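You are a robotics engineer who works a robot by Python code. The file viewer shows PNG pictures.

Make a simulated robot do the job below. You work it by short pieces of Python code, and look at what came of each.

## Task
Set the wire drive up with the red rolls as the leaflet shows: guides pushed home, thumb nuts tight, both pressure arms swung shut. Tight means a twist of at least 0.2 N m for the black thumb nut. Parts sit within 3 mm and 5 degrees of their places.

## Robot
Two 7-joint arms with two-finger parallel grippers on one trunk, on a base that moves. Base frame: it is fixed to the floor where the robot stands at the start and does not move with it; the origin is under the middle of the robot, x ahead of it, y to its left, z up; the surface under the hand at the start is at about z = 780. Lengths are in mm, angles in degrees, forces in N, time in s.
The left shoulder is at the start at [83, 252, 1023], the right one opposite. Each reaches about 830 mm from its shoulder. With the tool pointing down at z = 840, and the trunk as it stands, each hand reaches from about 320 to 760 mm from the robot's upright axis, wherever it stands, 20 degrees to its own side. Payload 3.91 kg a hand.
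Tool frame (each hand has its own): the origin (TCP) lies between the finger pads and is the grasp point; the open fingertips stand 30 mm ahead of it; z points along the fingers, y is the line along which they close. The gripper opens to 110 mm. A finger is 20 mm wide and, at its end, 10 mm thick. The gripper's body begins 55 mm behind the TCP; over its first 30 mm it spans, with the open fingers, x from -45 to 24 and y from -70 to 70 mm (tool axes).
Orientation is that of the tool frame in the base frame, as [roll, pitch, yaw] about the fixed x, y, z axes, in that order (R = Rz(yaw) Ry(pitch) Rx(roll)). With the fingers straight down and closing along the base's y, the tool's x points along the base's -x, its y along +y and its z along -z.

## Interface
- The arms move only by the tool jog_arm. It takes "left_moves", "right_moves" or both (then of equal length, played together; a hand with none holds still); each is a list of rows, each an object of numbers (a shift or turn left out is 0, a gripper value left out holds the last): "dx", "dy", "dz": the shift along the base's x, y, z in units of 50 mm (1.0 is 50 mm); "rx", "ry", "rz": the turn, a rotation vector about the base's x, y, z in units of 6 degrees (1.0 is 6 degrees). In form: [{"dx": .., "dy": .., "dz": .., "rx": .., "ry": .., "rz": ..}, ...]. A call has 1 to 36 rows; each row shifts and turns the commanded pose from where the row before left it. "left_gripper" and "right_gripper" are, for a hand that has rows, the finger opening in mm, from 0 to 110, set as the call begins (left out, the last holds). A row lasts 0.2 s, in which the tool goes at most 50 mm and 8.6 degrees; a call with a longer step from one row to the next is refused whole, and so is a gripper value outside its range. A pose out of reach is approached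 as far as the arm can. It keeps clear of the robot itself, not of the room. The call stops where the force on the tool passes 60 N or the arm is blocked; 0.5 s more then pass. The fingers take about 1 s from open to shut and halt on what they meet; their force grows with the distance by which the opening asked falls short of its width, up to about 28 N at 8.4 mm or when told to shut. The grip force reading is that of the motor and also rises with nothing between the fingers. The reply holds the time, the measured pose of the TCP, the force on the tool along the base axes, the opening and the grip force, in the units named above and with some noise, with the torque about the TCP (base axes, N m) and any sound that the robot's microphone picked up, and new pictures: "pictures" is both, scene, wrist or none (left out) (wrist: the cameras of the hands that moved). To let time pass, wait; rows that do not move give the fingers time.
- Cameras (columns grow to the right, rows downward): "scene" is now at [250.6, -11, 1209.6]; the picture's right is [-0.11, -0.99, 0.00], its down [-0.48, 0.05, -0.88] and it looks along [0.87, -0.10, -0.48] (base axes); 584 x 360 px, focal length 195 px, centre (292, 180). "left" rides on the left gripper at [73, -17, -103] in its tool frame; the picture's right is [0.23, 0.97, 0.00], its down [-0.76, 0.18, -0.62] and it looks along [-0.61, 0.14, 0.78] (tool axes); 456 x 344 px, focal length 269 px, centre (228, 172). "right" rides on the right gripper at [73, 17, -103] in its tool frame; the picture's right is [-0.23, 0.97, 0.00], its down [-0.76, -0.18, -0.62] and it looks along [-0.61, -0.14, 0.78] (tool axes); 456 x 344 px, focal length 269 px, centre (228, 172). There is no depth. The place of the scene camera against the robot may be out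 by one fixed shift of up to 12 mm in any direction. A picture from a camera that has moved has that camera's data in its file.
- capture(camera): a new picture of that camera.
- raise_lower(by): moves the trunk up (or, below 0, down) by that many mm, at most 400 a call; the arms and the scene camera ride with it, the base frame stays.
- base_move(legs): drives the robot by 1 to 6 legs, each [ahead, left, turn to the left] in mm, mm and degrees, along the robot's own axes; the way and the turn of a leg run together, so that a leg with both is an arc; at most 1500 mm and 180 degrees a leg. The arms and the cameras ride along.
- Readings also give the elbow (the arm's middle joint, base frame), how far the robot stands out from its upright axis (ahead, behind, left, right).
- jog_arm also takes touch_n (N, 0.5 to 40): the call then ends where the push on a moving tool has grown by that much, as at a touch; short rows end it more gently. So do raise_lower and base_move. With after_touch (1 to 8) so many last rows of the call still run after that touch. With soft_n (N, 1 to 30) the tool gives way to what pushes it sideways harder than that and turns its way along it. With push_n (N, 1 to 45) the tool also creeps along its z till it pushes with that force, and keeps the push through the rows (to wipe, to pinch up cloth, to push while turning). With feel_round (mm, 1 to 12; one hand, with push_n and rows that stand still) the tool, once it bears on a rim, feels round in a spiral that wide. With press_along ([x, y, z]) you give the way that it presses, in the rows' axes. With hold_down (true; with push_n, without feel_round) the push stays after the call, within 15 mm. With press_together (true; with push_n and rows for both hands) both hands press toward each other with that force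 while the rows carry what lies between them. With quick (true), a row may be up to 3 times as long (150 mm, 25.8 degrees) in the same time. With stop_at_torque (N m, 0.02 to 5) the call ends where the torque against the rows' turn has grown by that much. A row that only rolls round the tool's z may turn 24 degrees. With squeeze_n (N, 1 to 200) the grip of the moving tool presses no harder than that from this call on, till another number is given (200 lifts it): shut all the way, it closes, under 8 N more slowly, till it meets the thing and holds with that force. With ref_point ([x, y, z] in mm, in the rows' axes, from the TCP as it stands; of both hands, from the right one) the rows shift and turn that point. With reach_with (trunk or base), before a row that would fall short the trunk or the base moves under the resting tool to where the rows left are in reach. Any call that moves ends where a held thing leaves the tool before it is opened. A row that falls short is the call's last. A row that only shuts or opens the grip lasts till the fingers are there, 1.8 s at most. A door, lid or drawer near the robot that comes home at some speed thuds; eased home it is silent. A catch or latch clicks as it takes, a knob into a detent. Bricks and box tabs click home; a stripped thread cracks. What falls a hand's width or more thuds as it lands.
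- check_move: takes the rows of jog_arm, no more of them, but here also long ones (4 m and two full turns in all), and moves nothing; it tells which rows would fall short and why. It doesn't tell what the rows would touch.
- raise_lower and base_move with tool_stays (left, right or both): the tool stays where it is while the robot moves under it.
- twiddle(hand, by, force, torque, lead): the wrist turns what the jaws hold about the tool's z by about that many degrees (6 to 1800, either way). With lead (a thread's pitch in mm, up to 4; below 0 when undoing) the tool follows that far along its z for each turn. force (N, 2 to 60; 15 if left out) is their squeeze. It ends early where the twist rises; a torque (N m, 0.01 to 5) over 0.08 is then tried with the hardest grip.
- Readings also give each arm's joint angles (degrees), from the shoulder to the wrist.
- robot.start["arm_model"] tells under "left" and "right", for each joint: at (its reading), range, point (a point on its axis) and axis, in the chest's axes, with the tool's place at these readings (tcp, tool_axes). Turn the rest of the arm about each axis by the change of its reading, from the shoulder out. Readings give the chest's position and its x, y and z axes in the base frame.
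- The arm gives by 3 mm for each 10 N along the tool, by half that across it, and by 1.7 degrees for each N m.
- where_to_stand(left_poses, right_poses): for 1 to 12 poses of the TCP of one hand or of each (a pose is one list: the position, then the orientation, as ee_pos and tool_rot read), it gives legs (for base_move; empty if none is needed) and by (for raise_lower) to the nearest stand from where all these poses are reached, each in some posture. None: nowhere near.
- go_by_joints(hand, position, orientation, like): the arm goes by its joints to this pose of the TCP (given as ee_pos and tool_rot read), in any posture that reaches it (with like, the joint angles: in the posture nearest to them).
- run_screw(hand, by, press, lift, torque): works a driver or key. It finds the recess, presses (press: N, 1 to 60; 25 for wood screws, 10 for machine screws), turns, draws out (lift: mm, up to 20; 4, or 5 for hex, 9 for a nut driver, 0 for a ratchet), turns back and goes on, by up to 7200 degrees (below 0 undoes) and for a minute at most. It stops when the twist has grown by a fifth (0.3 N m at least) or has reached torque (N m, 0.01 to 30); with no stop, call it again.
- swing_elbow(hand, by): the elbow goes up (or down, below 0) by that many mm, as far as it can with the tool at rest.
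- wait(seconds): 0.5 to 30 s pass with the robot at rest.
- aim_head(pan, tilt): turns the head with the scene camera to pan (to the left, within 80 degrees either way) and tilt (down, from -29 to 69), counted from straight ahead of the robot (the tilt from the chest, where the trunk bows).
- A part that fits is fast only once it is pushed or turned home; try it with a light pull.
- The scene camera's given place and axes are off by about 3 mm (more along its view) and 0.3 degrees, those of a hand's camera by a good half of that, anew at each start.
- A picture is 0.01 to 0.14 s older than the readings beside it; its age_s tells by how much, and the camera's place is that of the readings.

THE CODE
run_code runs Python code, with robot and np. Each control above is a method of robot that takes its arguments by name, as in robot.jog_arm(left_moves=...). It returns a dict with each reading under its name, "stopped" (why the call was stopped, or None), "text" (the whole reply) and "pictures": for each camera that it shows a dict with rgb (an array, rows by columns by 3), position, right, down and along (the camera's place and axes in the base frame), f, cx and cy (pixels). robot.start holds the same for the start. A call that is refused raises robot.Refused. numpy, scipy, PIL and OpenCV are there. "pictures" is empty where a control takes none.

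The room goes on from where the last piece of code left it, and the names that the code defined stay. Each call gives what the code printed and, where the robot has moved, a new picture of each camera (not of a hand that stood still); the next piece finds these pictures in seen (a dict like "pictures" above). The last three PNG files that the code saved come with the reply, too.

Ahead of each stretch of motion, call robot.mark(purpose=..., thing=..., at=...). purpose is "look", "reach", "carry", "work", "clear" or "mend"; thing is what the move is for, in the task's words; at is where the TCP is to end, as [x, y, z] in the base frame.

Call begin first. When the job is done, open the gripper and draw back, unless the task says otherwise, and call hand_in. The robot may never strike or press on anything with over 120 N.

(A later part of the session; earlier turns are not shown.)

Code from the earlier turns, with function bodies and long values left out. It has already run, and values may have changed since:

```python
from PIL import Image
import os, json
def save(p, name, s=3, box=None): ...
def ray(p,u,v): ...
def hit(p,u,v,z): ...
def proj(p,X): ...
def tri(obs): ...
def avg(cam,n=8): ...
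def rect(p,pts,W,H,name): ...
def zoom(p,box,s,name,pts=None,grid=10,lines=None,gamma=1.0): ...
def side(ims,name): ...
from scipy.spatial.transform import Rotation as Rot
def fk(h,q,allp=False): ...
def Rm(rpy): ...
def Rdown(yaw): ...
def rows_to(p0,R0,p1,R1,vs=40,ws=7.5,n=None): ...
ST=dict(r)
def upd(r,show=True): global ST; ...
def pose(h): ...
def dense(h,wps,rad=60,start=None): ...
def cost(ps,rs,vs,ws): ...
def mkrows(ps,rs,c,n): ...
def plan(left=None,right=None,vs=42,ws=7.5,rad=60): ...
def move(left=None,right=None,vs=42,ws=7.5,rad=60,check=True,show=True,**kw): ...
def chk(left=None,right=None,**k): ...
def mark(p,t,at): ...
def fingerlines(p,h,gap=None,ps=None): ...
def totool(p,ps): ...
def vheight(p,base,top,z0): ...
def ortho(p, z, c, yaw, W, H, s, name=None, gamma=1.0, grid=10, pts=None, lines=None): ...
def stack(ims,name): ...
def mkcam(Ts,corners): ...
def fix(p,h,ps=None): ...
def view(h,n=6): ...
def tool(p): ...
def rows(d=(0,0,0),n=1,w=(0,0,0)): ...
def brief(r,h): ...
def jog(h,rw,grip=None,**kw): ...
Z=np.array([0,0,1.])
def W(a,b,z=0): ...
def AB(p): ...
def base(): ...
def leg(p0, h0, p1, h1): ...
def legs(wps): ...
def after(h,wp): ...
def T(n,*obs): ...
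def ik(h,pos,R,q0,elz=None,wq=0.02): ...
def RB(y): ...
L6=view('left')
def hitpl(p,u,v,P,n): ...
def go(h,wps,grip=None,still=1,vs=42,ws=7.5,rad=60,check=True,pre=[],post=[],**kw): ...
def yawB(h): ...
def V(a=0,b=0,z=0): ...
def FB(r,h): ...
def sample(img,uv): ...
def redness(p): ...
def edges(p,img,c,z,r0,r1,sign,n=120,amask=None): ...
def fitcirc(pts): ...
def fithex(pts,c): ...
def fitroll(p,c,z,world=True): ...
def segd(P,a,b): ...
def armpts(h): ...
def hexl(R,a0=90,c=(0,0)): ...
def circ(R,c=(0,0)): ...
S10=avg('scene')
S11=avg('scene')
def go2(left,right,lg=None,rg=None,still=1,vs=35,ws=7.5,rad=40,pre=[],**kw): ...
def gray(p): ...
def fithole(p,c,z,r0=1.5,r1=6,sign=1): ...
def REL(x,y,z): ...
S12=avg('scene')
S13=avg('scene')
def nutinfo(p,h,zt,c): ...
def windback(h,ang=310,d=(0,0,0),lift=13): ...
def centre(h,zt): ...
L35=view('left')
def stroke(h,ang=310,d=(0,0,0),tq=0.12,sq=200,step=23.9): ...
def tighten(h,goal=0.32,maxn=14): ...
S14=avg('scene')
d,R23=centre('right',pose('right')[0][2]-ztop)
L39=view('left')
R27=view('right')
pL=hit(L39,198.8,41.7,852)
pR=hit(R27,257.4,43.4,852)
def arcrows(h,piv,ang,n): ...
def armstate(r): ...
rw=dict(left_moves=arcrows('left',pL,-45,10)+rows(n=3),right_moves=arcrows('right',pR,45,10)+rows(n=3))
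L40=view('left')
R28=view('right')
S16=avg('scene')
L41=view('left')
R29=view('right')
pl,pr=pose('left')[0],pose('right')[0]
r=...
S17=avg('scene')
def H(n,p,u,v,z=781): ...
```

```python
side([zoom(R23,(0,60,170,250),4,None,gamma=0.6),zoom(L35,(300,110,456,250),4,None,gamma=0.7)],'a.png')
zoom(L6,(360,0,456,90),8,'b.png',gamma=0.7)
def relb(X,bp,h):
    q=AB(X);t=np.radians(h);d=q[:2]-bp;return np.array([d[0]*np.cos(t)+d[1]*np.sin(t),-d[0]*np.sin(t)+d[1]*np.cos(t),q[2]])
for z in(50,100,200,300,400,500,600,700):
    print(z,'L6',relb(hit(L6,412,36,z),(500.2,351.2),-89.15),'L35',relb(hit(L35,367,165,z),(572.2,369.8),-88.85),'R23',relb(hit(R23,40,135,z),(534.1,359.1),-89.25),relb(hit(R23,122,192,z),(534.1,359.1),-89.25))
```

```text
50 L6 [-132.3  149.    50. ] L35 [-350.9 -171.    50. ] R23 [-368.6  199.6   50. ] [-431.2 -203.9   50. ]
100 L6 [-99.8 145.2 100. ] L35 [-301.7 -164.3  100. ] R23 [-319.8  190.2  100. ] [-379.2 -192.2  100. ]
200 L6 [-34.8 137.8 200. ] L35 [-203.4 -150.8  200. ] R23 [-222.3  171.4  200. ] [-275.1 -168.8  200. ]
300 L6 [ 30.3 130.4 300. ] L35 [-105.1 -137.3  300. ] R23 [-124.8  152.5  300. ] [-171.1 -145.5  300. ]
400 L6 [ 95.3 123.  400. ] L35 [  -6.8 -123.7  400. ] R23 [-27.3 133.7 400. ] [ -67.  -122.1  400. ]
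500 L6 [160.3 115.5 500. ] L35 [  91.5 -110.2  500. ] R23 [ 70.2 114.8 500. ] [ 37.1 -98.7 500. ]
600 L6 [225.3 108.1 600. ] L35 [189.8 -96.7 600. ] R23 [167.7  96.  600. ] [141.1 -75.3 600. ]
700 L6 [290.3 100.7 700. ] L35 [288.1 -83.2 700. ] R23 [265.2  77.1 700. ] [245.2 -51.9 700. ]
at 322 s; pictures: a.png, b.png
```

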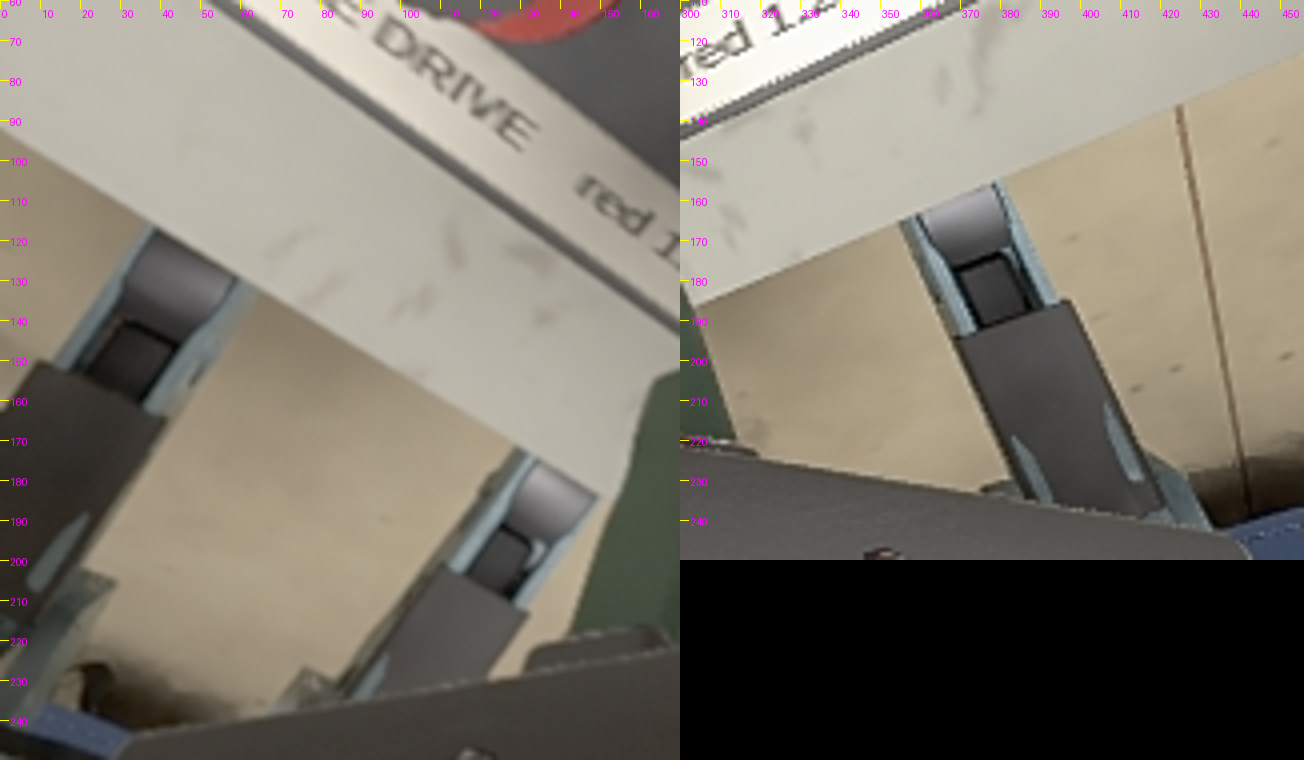

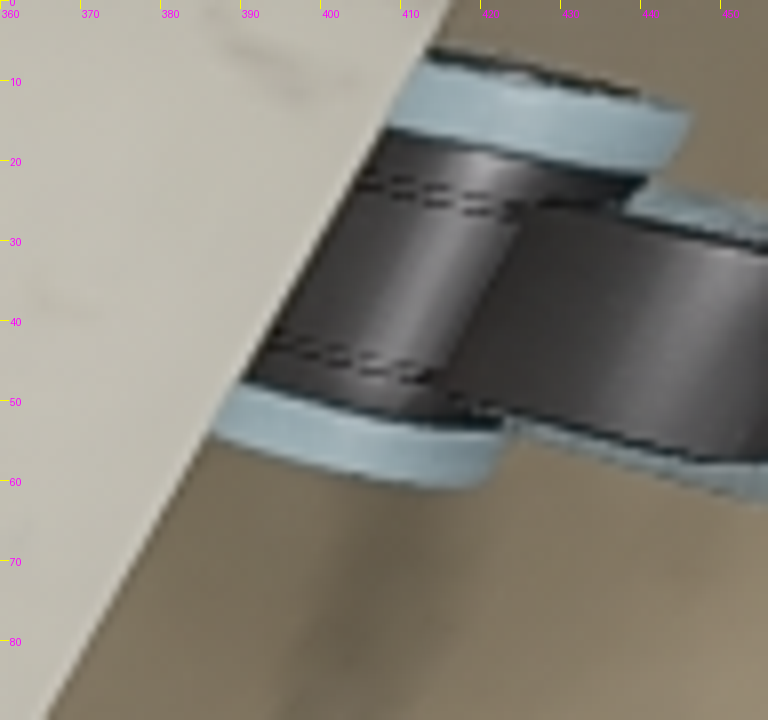

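```python
wps=[(0,440,-90),(-440,0,0),(-440,-1200,0),(0,-1640,90),(570,-1460,102)]
mark("reach","pressure rolls",after('right',wps[-1]))
r=upd(robot.base_move(legs=legs(wps)));print(base())
S18=avg('scene');L43=view('left');R31=view('right')
zoom(S18,(0,0,584,360),3,'a.png',grid=20)
print(AB(pose('left')[0]),AB(pose('right')[0]))
```

```text
time_s: 355.4 | left_ee_pos: [585.6, -751.5, 1000.4] | left_tool_rot: [179.8, 0.2, -83.7] | left_contact_force: [0.1, 0.2, 0.4] | left_ft_torque: [0.02, -0.02, 0.0] | left_finger_gap: 50.5 | left_grasp_force: 0.1 | left_joint angles: [143.0, 48.1, -77.4, 125.3, 115.7, -103.7, 82.0] | right_ee_pos: [963.1, -712.7, 1001.4] | right_tool_rot: [-179.9, 0.4, -83.9] | right_contact_force: [0.0, -0.2, 0.4] | right_ft_torque: [0.02, 0.0, 0.04] | right_finger_gap: 50.5 | right_grasp_force: 0.1 | right_joint angles: [145.8, 47.7, -80.6, 125.0, 116.3, -101.6, 81.0] | robot x, y, heading: [816.7, -1112.3, 96.0] | chest position: [809.1, -1045.5, 1033.3] | cut short: leg 2, 4 | stopped: None
(array([  595.3, -1461.2]), 102.25)
[  326.3 -1127.7  1000.4] [  697.3 -1048.   1001.4]
at 355 s; pictures: scene, right, left, a.png
```

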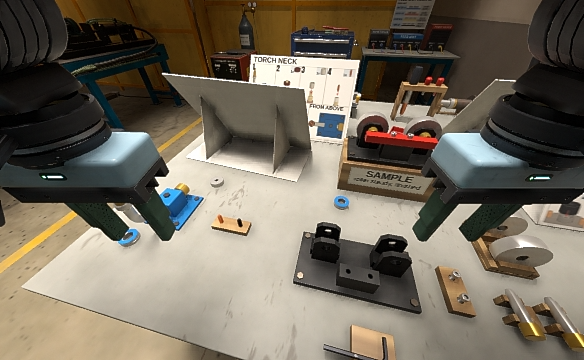

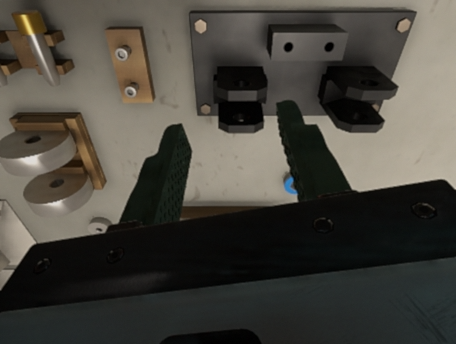

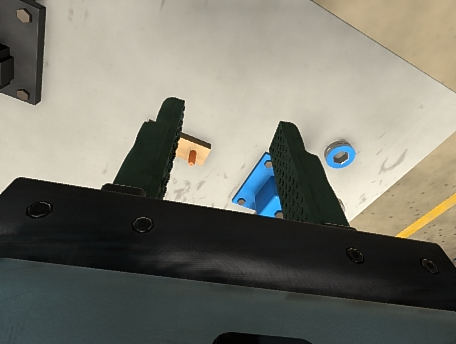

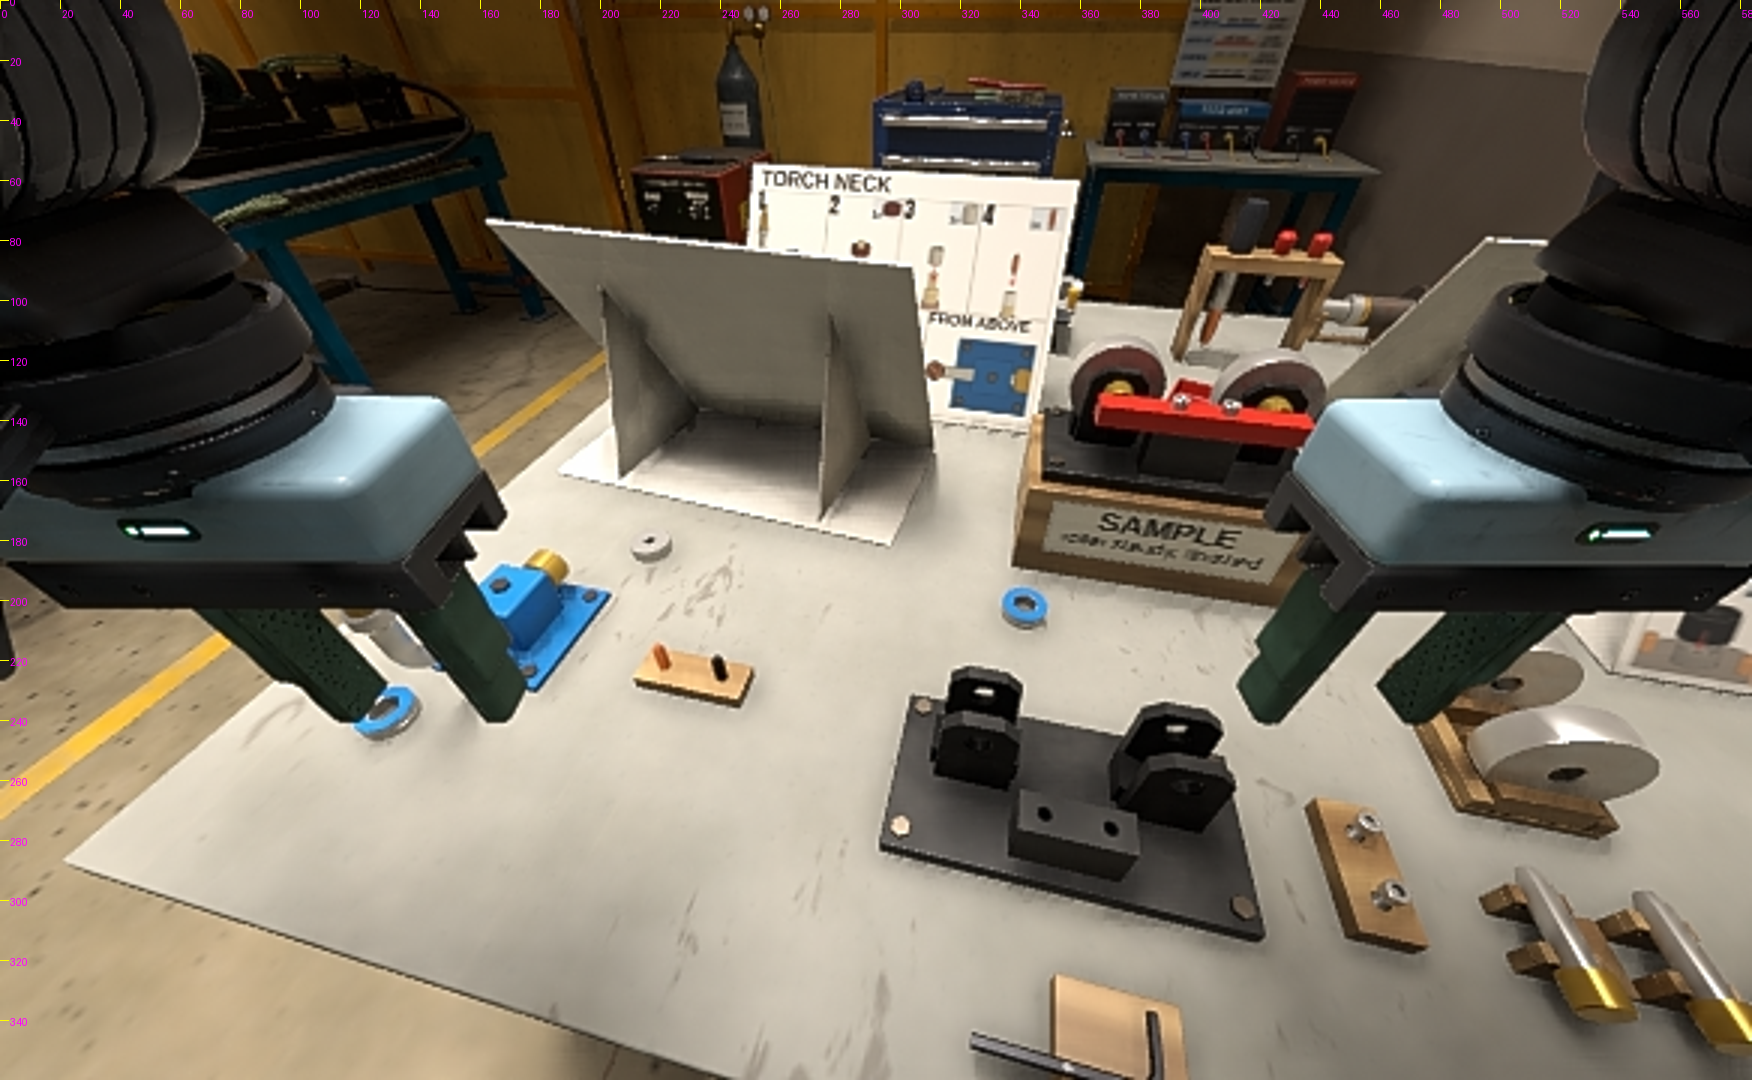

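```python
H('whiteB',R31,101,229,793);H('whiteA',S18,650/3,541/3,793);H('box corner',R31,183,207)
T('disc hub',(R31,34,142),(S18,1567/3,773/3));T('disc2 hub',(R31,56,184),(S18,1507/3,683/3))
C=np.array(ST['chest axes']).T;cp=np.array(ST['chest position'])
for h,t,y in(('left',W(222.6,-842,813),100),('right',W(938,-750,813),90)):
    for ez in(None,1100):
        q,e,el=ik(h,t,RB(y),np.array(ST[h+'_joint angles']),ez);pts=[AB(C@x+cp) for x in fk(h,q,True)[2]]
        print(h,q,e,el,'neck',segd(np.array([163,-1043,949]),pts[3],pts[5]))
print(chk(left=[(W(222.6,-842,960),RB(100)),(W(222.6,-842,813),None)]))
print(chk(right=[(W(938,-800,1000),RB(90)),(W(938,-750,940),RB(90)),(W(938,-750,813),None)]))
T('flange top',(S10,182,69.5),(S14,1183/2.5,166/2.5))
zoom(R31,(0,100,200,250),6,'a.png')
```

```text
whiteB [ 932.1 -742.4  793. ]
whiteA [ 228.6 -846.6  793. ]
box corner [ 780.5 -785.   781. ]
disc hub [ 946.7 -946.5  817.1] [[-1.9, -2.2], [-1.5, -1.6]]
disc2 hub [ 936.  -886.8  829.6] [[-0.6, -1.9], [-0.4, -1.2]]
left [124.7  23.2 -94.6  52.4  92.9 -86.5  26.9] 0.0 [  162.3 -1144.3  1020.5] neck 68.47422036569816
left [ 141.6   14.9 -139.8   52.4  133.6  -68.5   19. ] 0.1 [  198.  -1135.4  1096.3] neck 121.27564368339038
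right [126.1  51.4 -97.   58.6  93.9 -85.6  19.2] 0.0 [ 1010.5 -1049.3  1024.6] neck 824.4356535913928
right [ 147.    43.  -143.9   58.6  125.9  -68.9   13. ] 0.1 [  980.4 -1040.9  1097.2] neck 816.017692383722
every row is in reach
every row is in reach
flange top [ 1101.1 -1036.    929.2] [[0.2, 0.7], [0.4, -0.6]]
at 355 s; pictures: scene, a.png
```

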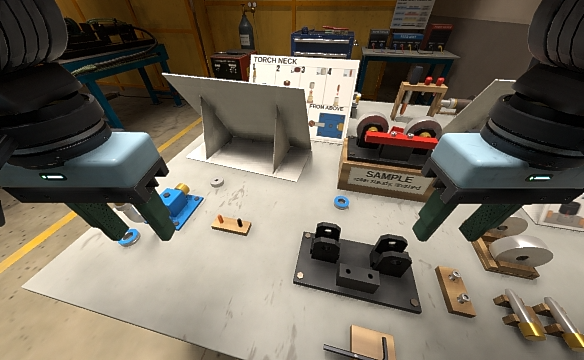

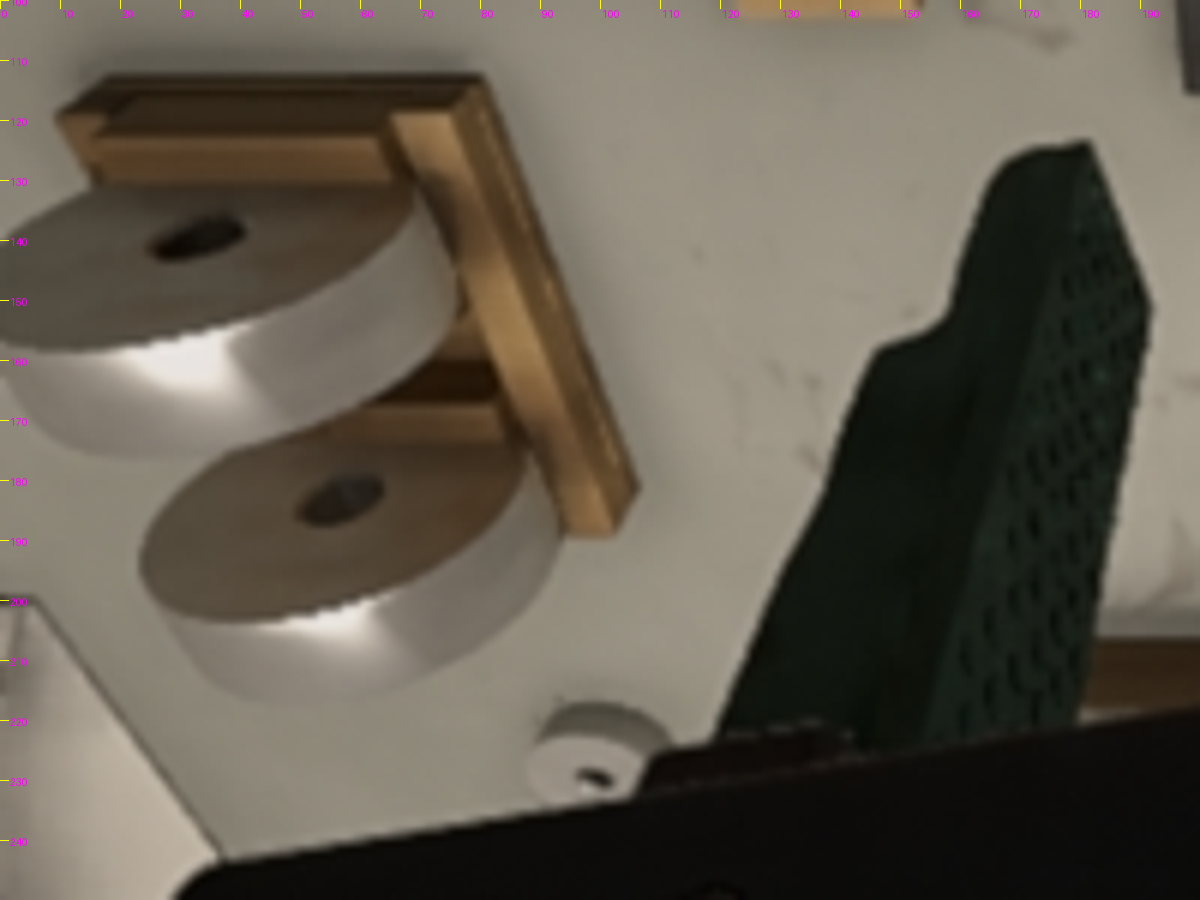

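```python
mark("reach","pressure rolls",W(933,-742,813))
r=go2([(W(235,-860,975),RB(100)),(W(222.6,-842,905),None)],[(W(933,-830,995),RB(92)),(W(933,-742,950),RB(90)),(W(933,-742,870),None)],lg=50,rg=50,vs=38)
pts=armpts('left');print('neck',segd(np.array([163,-1043,949]),pts[3],pts[5]))
L44=view('left');R32=view('right');S19=avg('scene')
side([zoom(L44,(180,30,280,130),7,None,gamma=1.0,grid=5),zoom(R32,(180,45,280,145),7,None,gamma=1.0,grid=5)],'a.png')
```

```text
left 358.7 pos [514.5, -456.5, 905.0] rot [180.0, 0.0, -86.2] F [0.7, 0.6, -0.4] mF None T [0.01, 0.02, -0.02] gap 50.5 grip 0.0 q [131.7, 22.2, -90.6, 50.0, 93.9, -95.9, 25.8] ["left joints allow a turn about the tool's z of: [190.0, -140.0]", "right joints allow a turn about the tool's z of: [150.0, -190.0]"] stopped: None
  AB [ 223.5 -842.2  905. ] yaw 100.1 elbow [  166.1 -1141.6  1060.4]
right 358.7 pos [1230.7, -432.8, 870.0] rot [179.9, -0.1, -96.2] F [-0.6, 0.0, -0.2] mF None T [-0.01, 0.0, 0.01] gap 50.5 grip 0.0 q [127.3, 48.5, -87.4, 53.6, 88.8, -94.9, 17.2] ["left joints allow a turn about the tool's z of: [190.0, -140.0]", "right joints allow a turn about the tool's z of: [150.0, -190.0]"] stopped: None
  AB [ 932.9 -740.6  870. ] yaw 90.0 elbow [  994.4 -1039.9  1032.6]
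neck 124.28012260358328
at 359 s; pictures: scene, right, left, a.png
```

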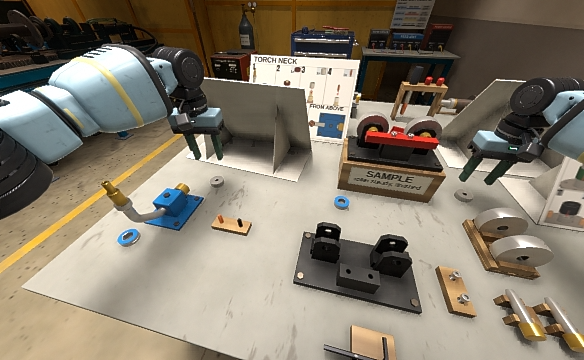

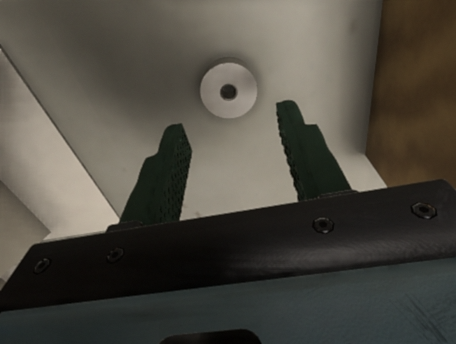

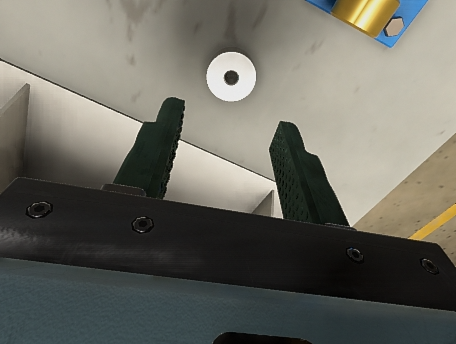

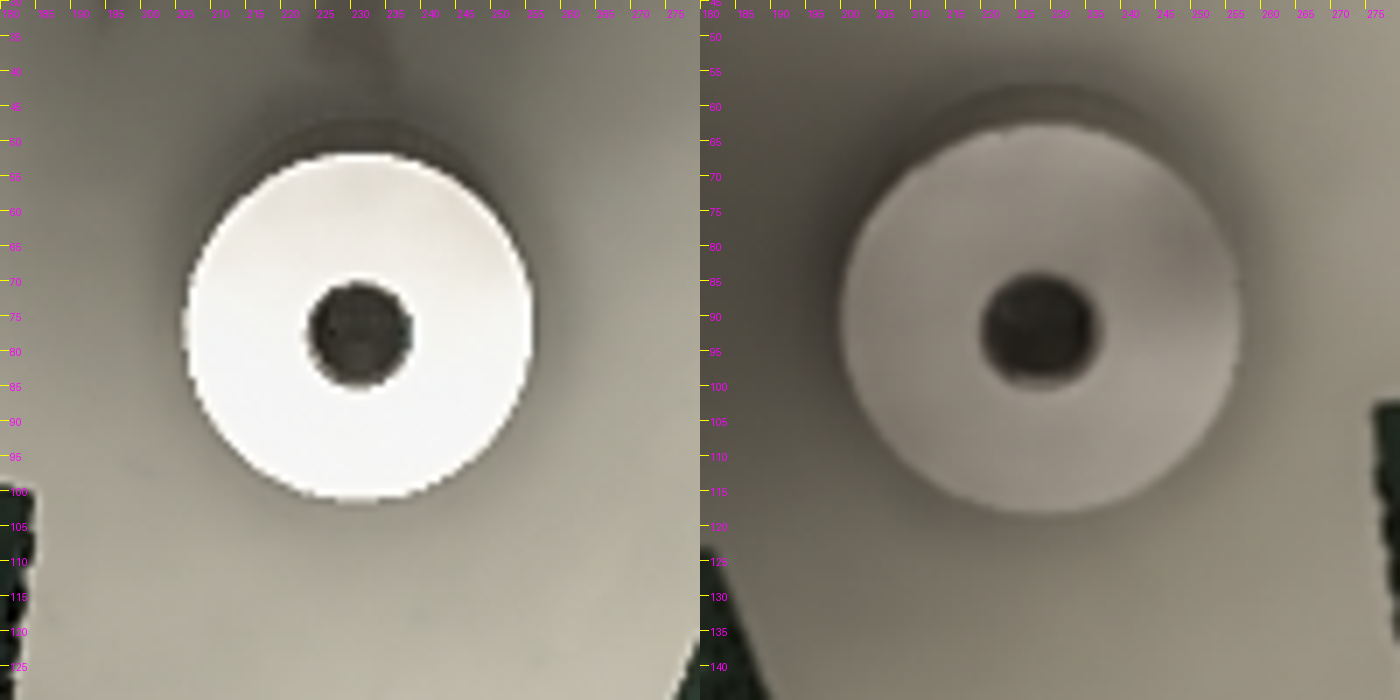

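```python
hA,e=fithole(L44,hit(L44,231.4,77.6,792.5),792.5,3,9);print(AB([*hA[:2],0]),hA[2],e,fithole(L44,hA,792.5,16,24,-1))
hB,e=fithole(R32,hit(R32,228.6,92.2,792.5),792.5,3,9);print(AB([*hB[:2],0]),hB[2],e,fithole(R32,hB,792.5,16,24,-1))
H('box edge',R32,366,152);H('box edge',R32,383,0)
r=brief(robot.swing_elbow(hand='left',by=85),'left');print(AB(ST['left_elbow']))
r=go2([([hA[0],hA[1],840],RB(100))],[([hB[0],hB[1],840],RB(90))],vs=20)
pts=armpts('left');print('neck',segd(np.array([163,-1043,949]),pts[3],pts[5]),segd(np.array([163,-1043,949]),pts[4],pts[5]))
L45=view('left');R33=view('right')
hA,e=fithole(L45,hA,792.5,3,9);print(AB([*hA[:2],0]),hA[2],e,fithole(L45,hA,792.5,16,24,-1))
hB,e=fithole(R33,hB,792.5,3,9);print(AB([*hB[:2],0]),hB[2],e,fithole(R33,hB,792.5,16,24,-1))
side([ortho(L45,792.5,hA,-6.25,60,60,10,grid=5,lines=[circ(20)]),ortho(R33,792.5,hB,-6.25,60,60,10,grid=5,lines=[circ(20)])],'a.png')
```

```text
[ 221.1 -841.3    0. ] 5.76 0.15 ([512.31, -455.23, 19.99], np.float64(0.09))
[ 934.2 -743.6    0. ] 5.45 0.1 ([1231.39, -435.58, 20.0], np.float64(0.1))
box edge [ 830.6 -659.7  781. ]
box edge [ 830.3 -774.4  781. ]
left 360.4 pos [515.3, -455.9, 904.9] rot [-179.9, 0.1, -86.2] F [0.4, -0.5, 0.5] mF None T [0.01, -0.01, -0.01] gap 50.5 grip 0.0 q [150.5, 13.3, -142.5, 50.2, 140.1, -76.7, 16.2] [] stopped: None
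[  208.  -1144.2  1141.4]
left 362.0 pos [509.7, -455.5, 841.2] rot [-179.9, 0.1, -86.2] F [0.0, -0.4, -0.4] mF None T [0.01, 0.0, 0.01] gap 50.5 grip 0.2 q [141.3, 18.1, -130.3, 52.1, 125.3, -74.5, 21.2] ["left joints allow a turn about the tool's z of: [190.0, -150.0]", "right joints allow a turn about the tool's z of: [150.0, -190.0]"] stopped: None
  AB [ 218.6 -841.7  841.2] yaw 100.1 elbow [  181.9 -1140.5  1095.3]
right 362.0 pos [1232.6, -436.1, 838.8] rot [179.9, -0.1, -96.2] F [-0.6, -0.2, -0.7] mF None T [0.02, 0.0, 0.01] gap 50.5 grip 0.0 q [124.8, 49.8, -88.9, 55.9, 89.6, -91.2, 18.2] ["left joints allow a turn about the tool's z of: [190.0, -150.0]", "right joints allow a turn about the tool's z of: [150.0, -190.0]"] stopped: None
  AB [ 935.1 -743.7  838.8] yaw 90.0 elbow [ 1000.7 -1044.6  1023.8]
neck 128.29752021168923 135.66826769166417
[ 220.1 -840.5    0. ] 5.36 0.11 ([511.18, -453.86, 20.04], np.float64(0.06))
[ 935.  -743.3    0. ] 5.16 0.14 ([1232.38, -435.29, 20.0], np.float64(0.1))
at 362 s; pictures: scene, right, left, a.png
```

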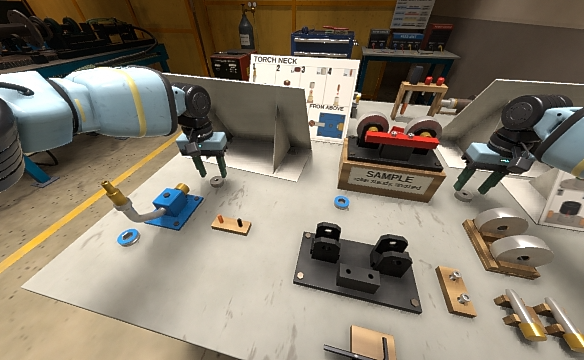

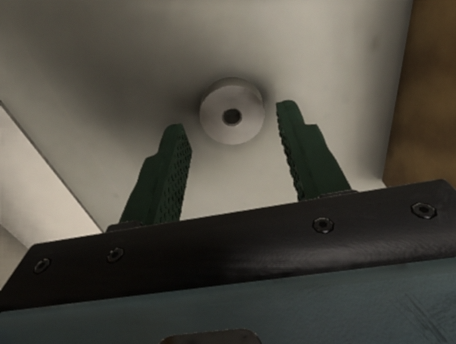

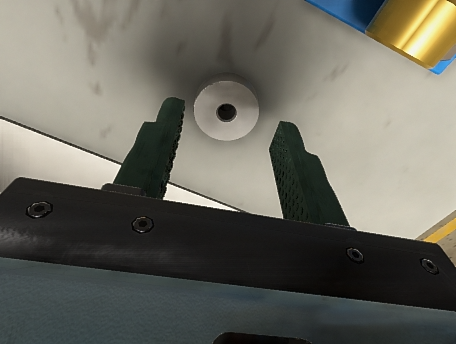

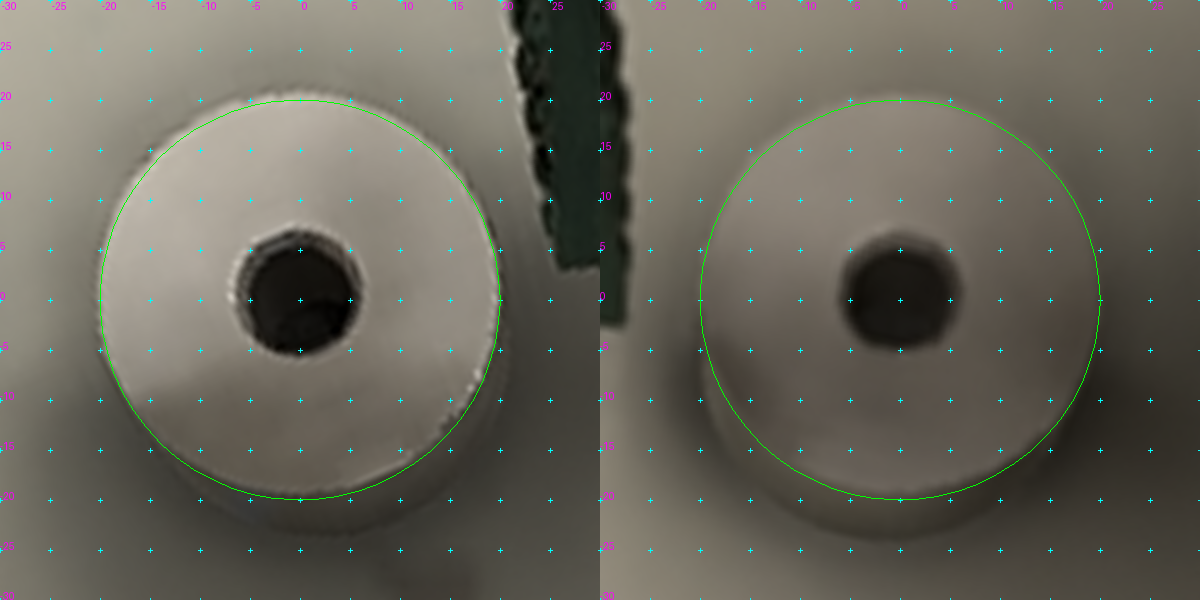

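```python
r=go2([([511.2,-453.9,814],RB(100))],[([1232.4,-435.3,814],RB(90))],vs=12,still=0)
pts=armpts('left');print('neck',segd(np.array([163,-1043,949]),pts[3],pts[5]))
r=robot.jog_arm(left_moves=rows(n=3),right_moves=rows(n=3),left_gripper=0,right_gripper=0);brief(r,'left');brief(r,'right')
ZT={h:pose(h)[0][2]-792.5 for h in('left','right')}
L46=view('left');R34=view('right')
side([ortho(tool(p),ZT[p['h']],(0,0),0,60,60,10,gamma=0.7,grid=5,lines=[circ(20)]) for p in(L46,R34)],'a.png');print(ZT)
```

```text
left 363.3 pos [511.9, -453.5, 813.0] rot [179.6, -0.2, -86.2] F [0.9, -0.1, -0.7] mF None T [-0.01, 0.01, 0.01] gap 50.5 grip 0.0 q [135.9, 19.0, -123.2, 50.9, 117.4, -75.4, 22.9] ["left joints allow a turn about the tool's z of: [190.0, -150.0]", "right joints allow a turn about the tool's z of: [150.0, -190.0]"] stopped: None
  AB [ 220.6 -839.5  813. ] yaw 100.1 elbow [  184.6 -1141.   1070.6]
right 363.3 pos [1232.0, -435.5, 815.4] rot [179.9, -0.1, -96.2] F [-0.2, -0.4, 0.2] mF None T [0.0, 0.0, 0.02] gap 50.5 grip 0.1 q [122.4, 49.5, -89.1, 55.4, 89.4, -88.7, 18.0] ["left joints allow a turn about the tool's z of: [190.0, -150.0]", "right joints allow a turn about the tool's z of: [150.0, -190.0]"] stopped: None
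  AB [ 934.5 -743.2  815.4] yaw 90.0 elbow [ 1001.  -1043.8  1015.1]
neck 102.71989143036988
left 364.2 pos [512.1, -453.4, 813.0] rot [179.6, -0.2, -86.2] F [-0.4, -0.1, -1.0] mF [-0.16, -0.11, 0.06] T [0.0, 0.01, -0.01] gap 39.2 grip 28.0 q [135.9, 19.0, -123.3, 50.9, 117.5, -75.4, 22.9] ["left joints allow a turn about the tool's z of: [190.0, -150.0]", "right joints allow a turn about the tool's z of: [150.0, -190.0]"] stopped: None
right 364.2 pos [1231.7, -435.6, 815.0] rot [-179.8, 0.0, -96.2] F [-0.2, 0.6, 0.1] mF [0.16, -0.18, -0.03] T [0.01, 0.0, 0.01] gap 39.0 grip 27.7 q [122.4, 49.5, -89.2, 55.7, 89.1, -88.7, 18.3] ["left joints allow a turn about the tool's z of: [190.0, -150.0]", "right joints allow a turn about the tool's z of: [150.0, -190.0]"] stopped: None
{'left': np.float64(20.5), 'right': np.float64(22.5)}
at 364 s; pictures: scene, right, left, a.png
```

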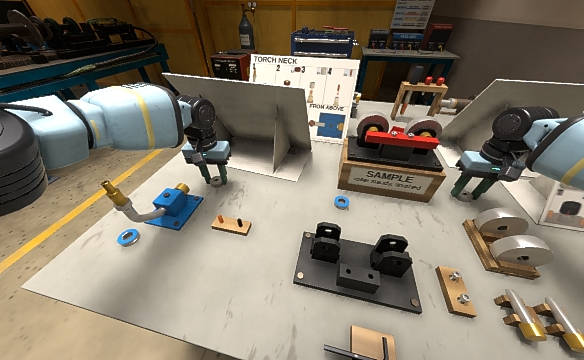

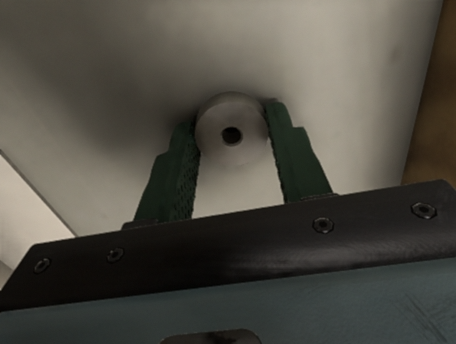

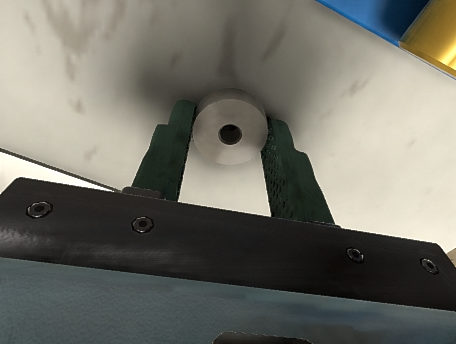

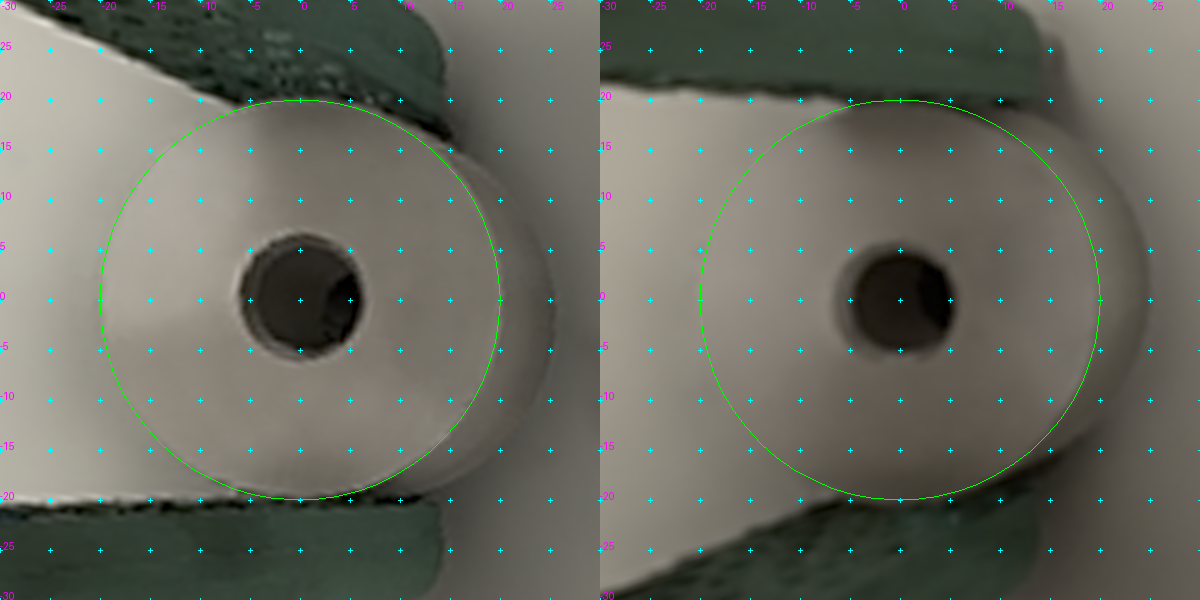

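```python
mark("carry","pressure rolls",W(507,-193,885))
pl,pr=pose('left')[0],pose('right')[0]
r=go2([([pl[0],pl[1],985],RB(100)),(REL(385,190,1000),RB(102))],[([pr[0],pr[1],990],RB(90)),(W(915,-860,1000),RB(93)),(REL(385,-190,1000),RB(102))],pre=rows((0,0,5),1),vs=42,still=0)
assert min(r['left_finger_gap'],r['right_finger_gap'])>35 and not r['stopped']
S20=avg('scene')
wps=[(0,-1640,90),(-440,-1200,0),(-440,0,0),(0,440,-90),(525,340,-90)]
r=upd(robot.base_move(legs=legs(wps)));print(base())
S21=avg('scene');L47=view('left');R35=view('right')
zoom(S20,(0,0,584,360),2,'a.png',grid=0)
stack([zoom(L47,(0,60,300,200),4,None),zoom(R35,(156,60,456,200),4,None)],'b.png')
```

```text
left 367.9 pos [587.4, -749.2, 1005.3] rot [-179.9, -0.2, -84.2] F [0.1, 0.2, -1.0] mF None T [-0.01, 0.01, 0.04] gap 39.2 grip 27.2 q [155.7, 48.4, -91.5, 124.2, 119.7, -96.1, 77.0] ["left joints allow a turn about the tool's z of: [250.0, -100.0]", "right joints allow a turn about the tool's z of: [100.0, -250.0]"] stopped: None
  AB [  327.8 -1125.2  1005.3] yaw 102.1 elbow [   64.1 -1277.1  1145.6]
right 367.9 pos [965.2, -708.3, 1003.2] rot [-180.0, 0.3, -84.3] F [0.1, 0.4, -0.3] mF None T [-0.01, 0.05, 0.0] gap 39.0 grip 27.8 q [145.9, 48.0, -80.4, 124.4, 116.4, -102.2, 80.8] ["left joints allow a turn about the tool's z of: [250.0, -100.0]", "right joints allow a turn about the tool's z of: [100.0, -250.0]"] stopped: None
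  AB [  698.9 -1043.4  1003.2] yaw 102.0 elbow [  998.2 -1054.   1115.6]
time_s: 401.1 | left_ee_pos: [1100.4, 287.4, 1005.7] | left_tool_rot: [-179.9, -0.2, 84.5] | left_contact_force: [-1.0, -0.1, -1.3] | left_ft_torque: [0.02, -0.01, -0.01] | left_finger_gap: 39.2 | left_grasp_force: 28.1 | left_joint angles: [155.6, 48.4, -91.5, 124.2, 119.6, -96.1, 77.0] | right_ee_pos: [721.2, 321.4, 1003.8] | right_tool_rot: [180.0, 0.4, 84.5] | right_contact_force: [-0.2, -0.3, -1.3] | right_ft_torque: [-0.01, 0.03, -0.02] | right_finger_gap: 39.0 | right_grasp_force: 28.1 | right_joint angles: [145.9, 47.9, -80.3, 124.4, 116.5, -102.2, 80.8] | robot x, y, heading: [946.6, 687.6, -95.1] | chest position: [940.8, 620.5, 1032.6] | cut short: leg 2, 4 | stopped: None
(array([528.5, 342.2]), -88.85)
at 401 s; pictures: scene, right, left, a.png, b.png
```

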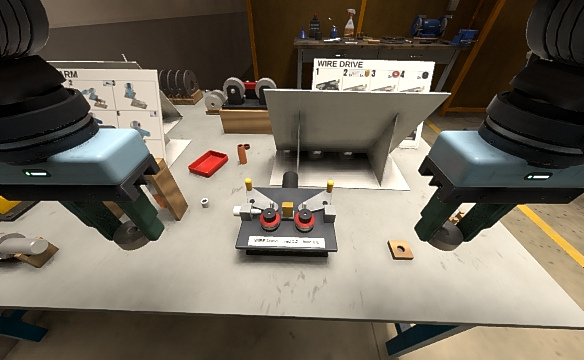

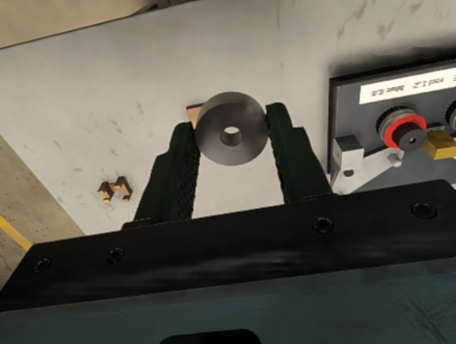

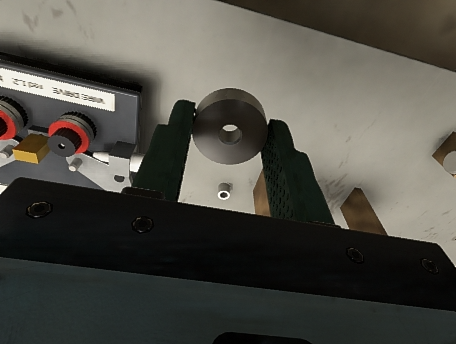

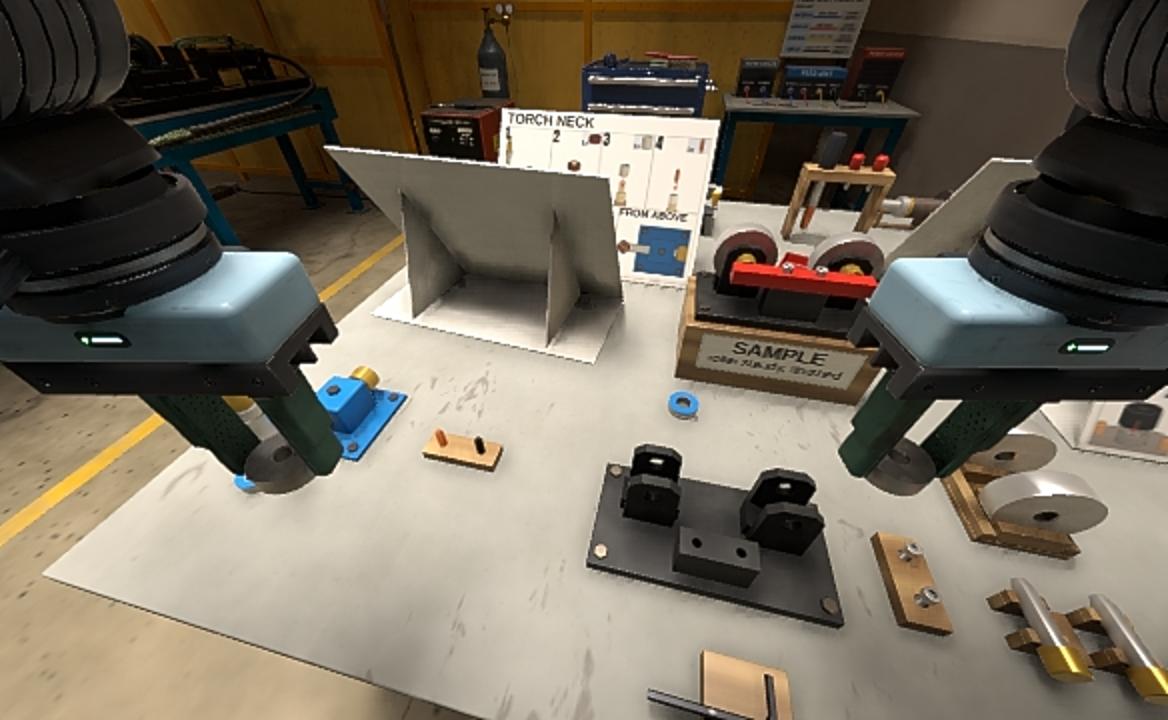

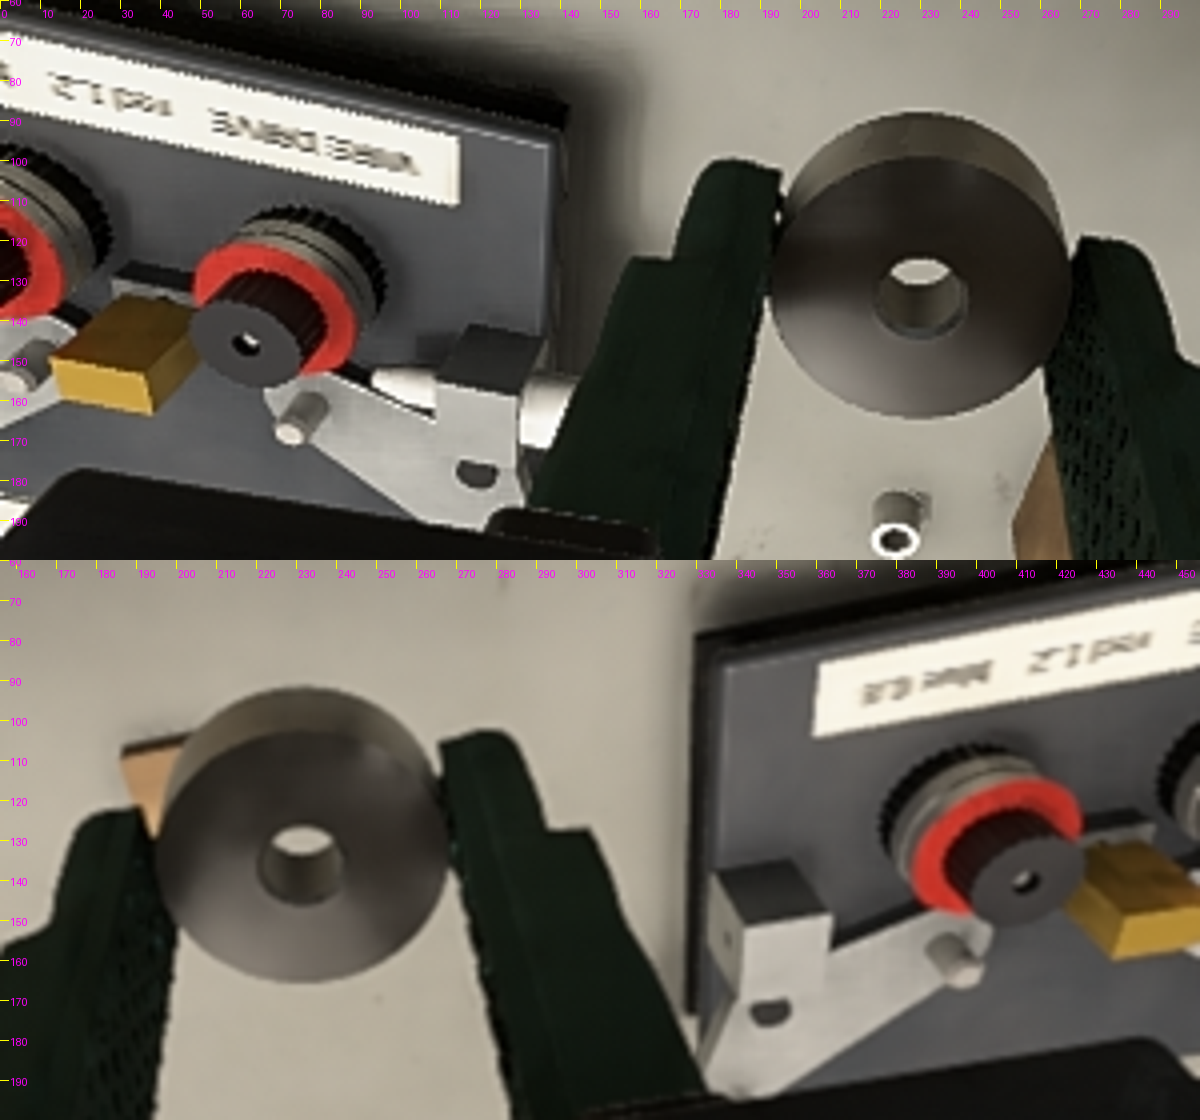

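```python
H('pin L',L47,72.5,168,863.5);H('pin R',R35,397.7,163.3,863.5)
mark("carry","pressure roll",W(578.5,-193.5,884))
r=go('left',[(W(583,-200,960),RB(-88.3)),(W(578.5,-205,932),None)],vs=36,rad=25)
L48=view('left');fitroll(L48,W(579,-152),863)
side([ortho(L48,863.5,W(578.5,-193.5)[:2],-6.25,60,60,12,gamma=0.7,grid=5,lines=[circ(3.5)]),ortho(tool(L48),ZT['left'],(0,0),0,60,60,12,gamma=0.7,grid=5,lines=[circ(20),circ(6.3)])],'a.png')
print(fithole(L48,W(578.5,-193.5),863.5,2,4.4,-1))
```

```text
pin L [ 577.1 -194.8  863.5]
pin R [ 508.6 -193.   863.5]
left 403.2 pos [936.7, 140.0, 930.8] rot [-179.9, 0.0, 85.6] F [-0.3, 0.9, -1.8] mF None T [0.01, 0.04, 0.01] gap 39.2 grip 27.9 q [141.7, 15.2, -97.5, 82.7, 106.9, -89.4, 67.2] ["left joints allow a turn about the tool's z of: [240.0, -110.0]"] stopped: None
  AB [ 578.3 -203.3  930.8] yaw -88.2
z 863 circle [ 578.5 -149.2  863. ] R 20.81 e 0.29 hex [ 579.6 -150.2  863. ] AF 26.76 vertex(bench) 42.6 e 1.17
([938.17, 149.5, 3.6], np.float64(0.27))
at 403 s; pictures: scene, left, a.png
```

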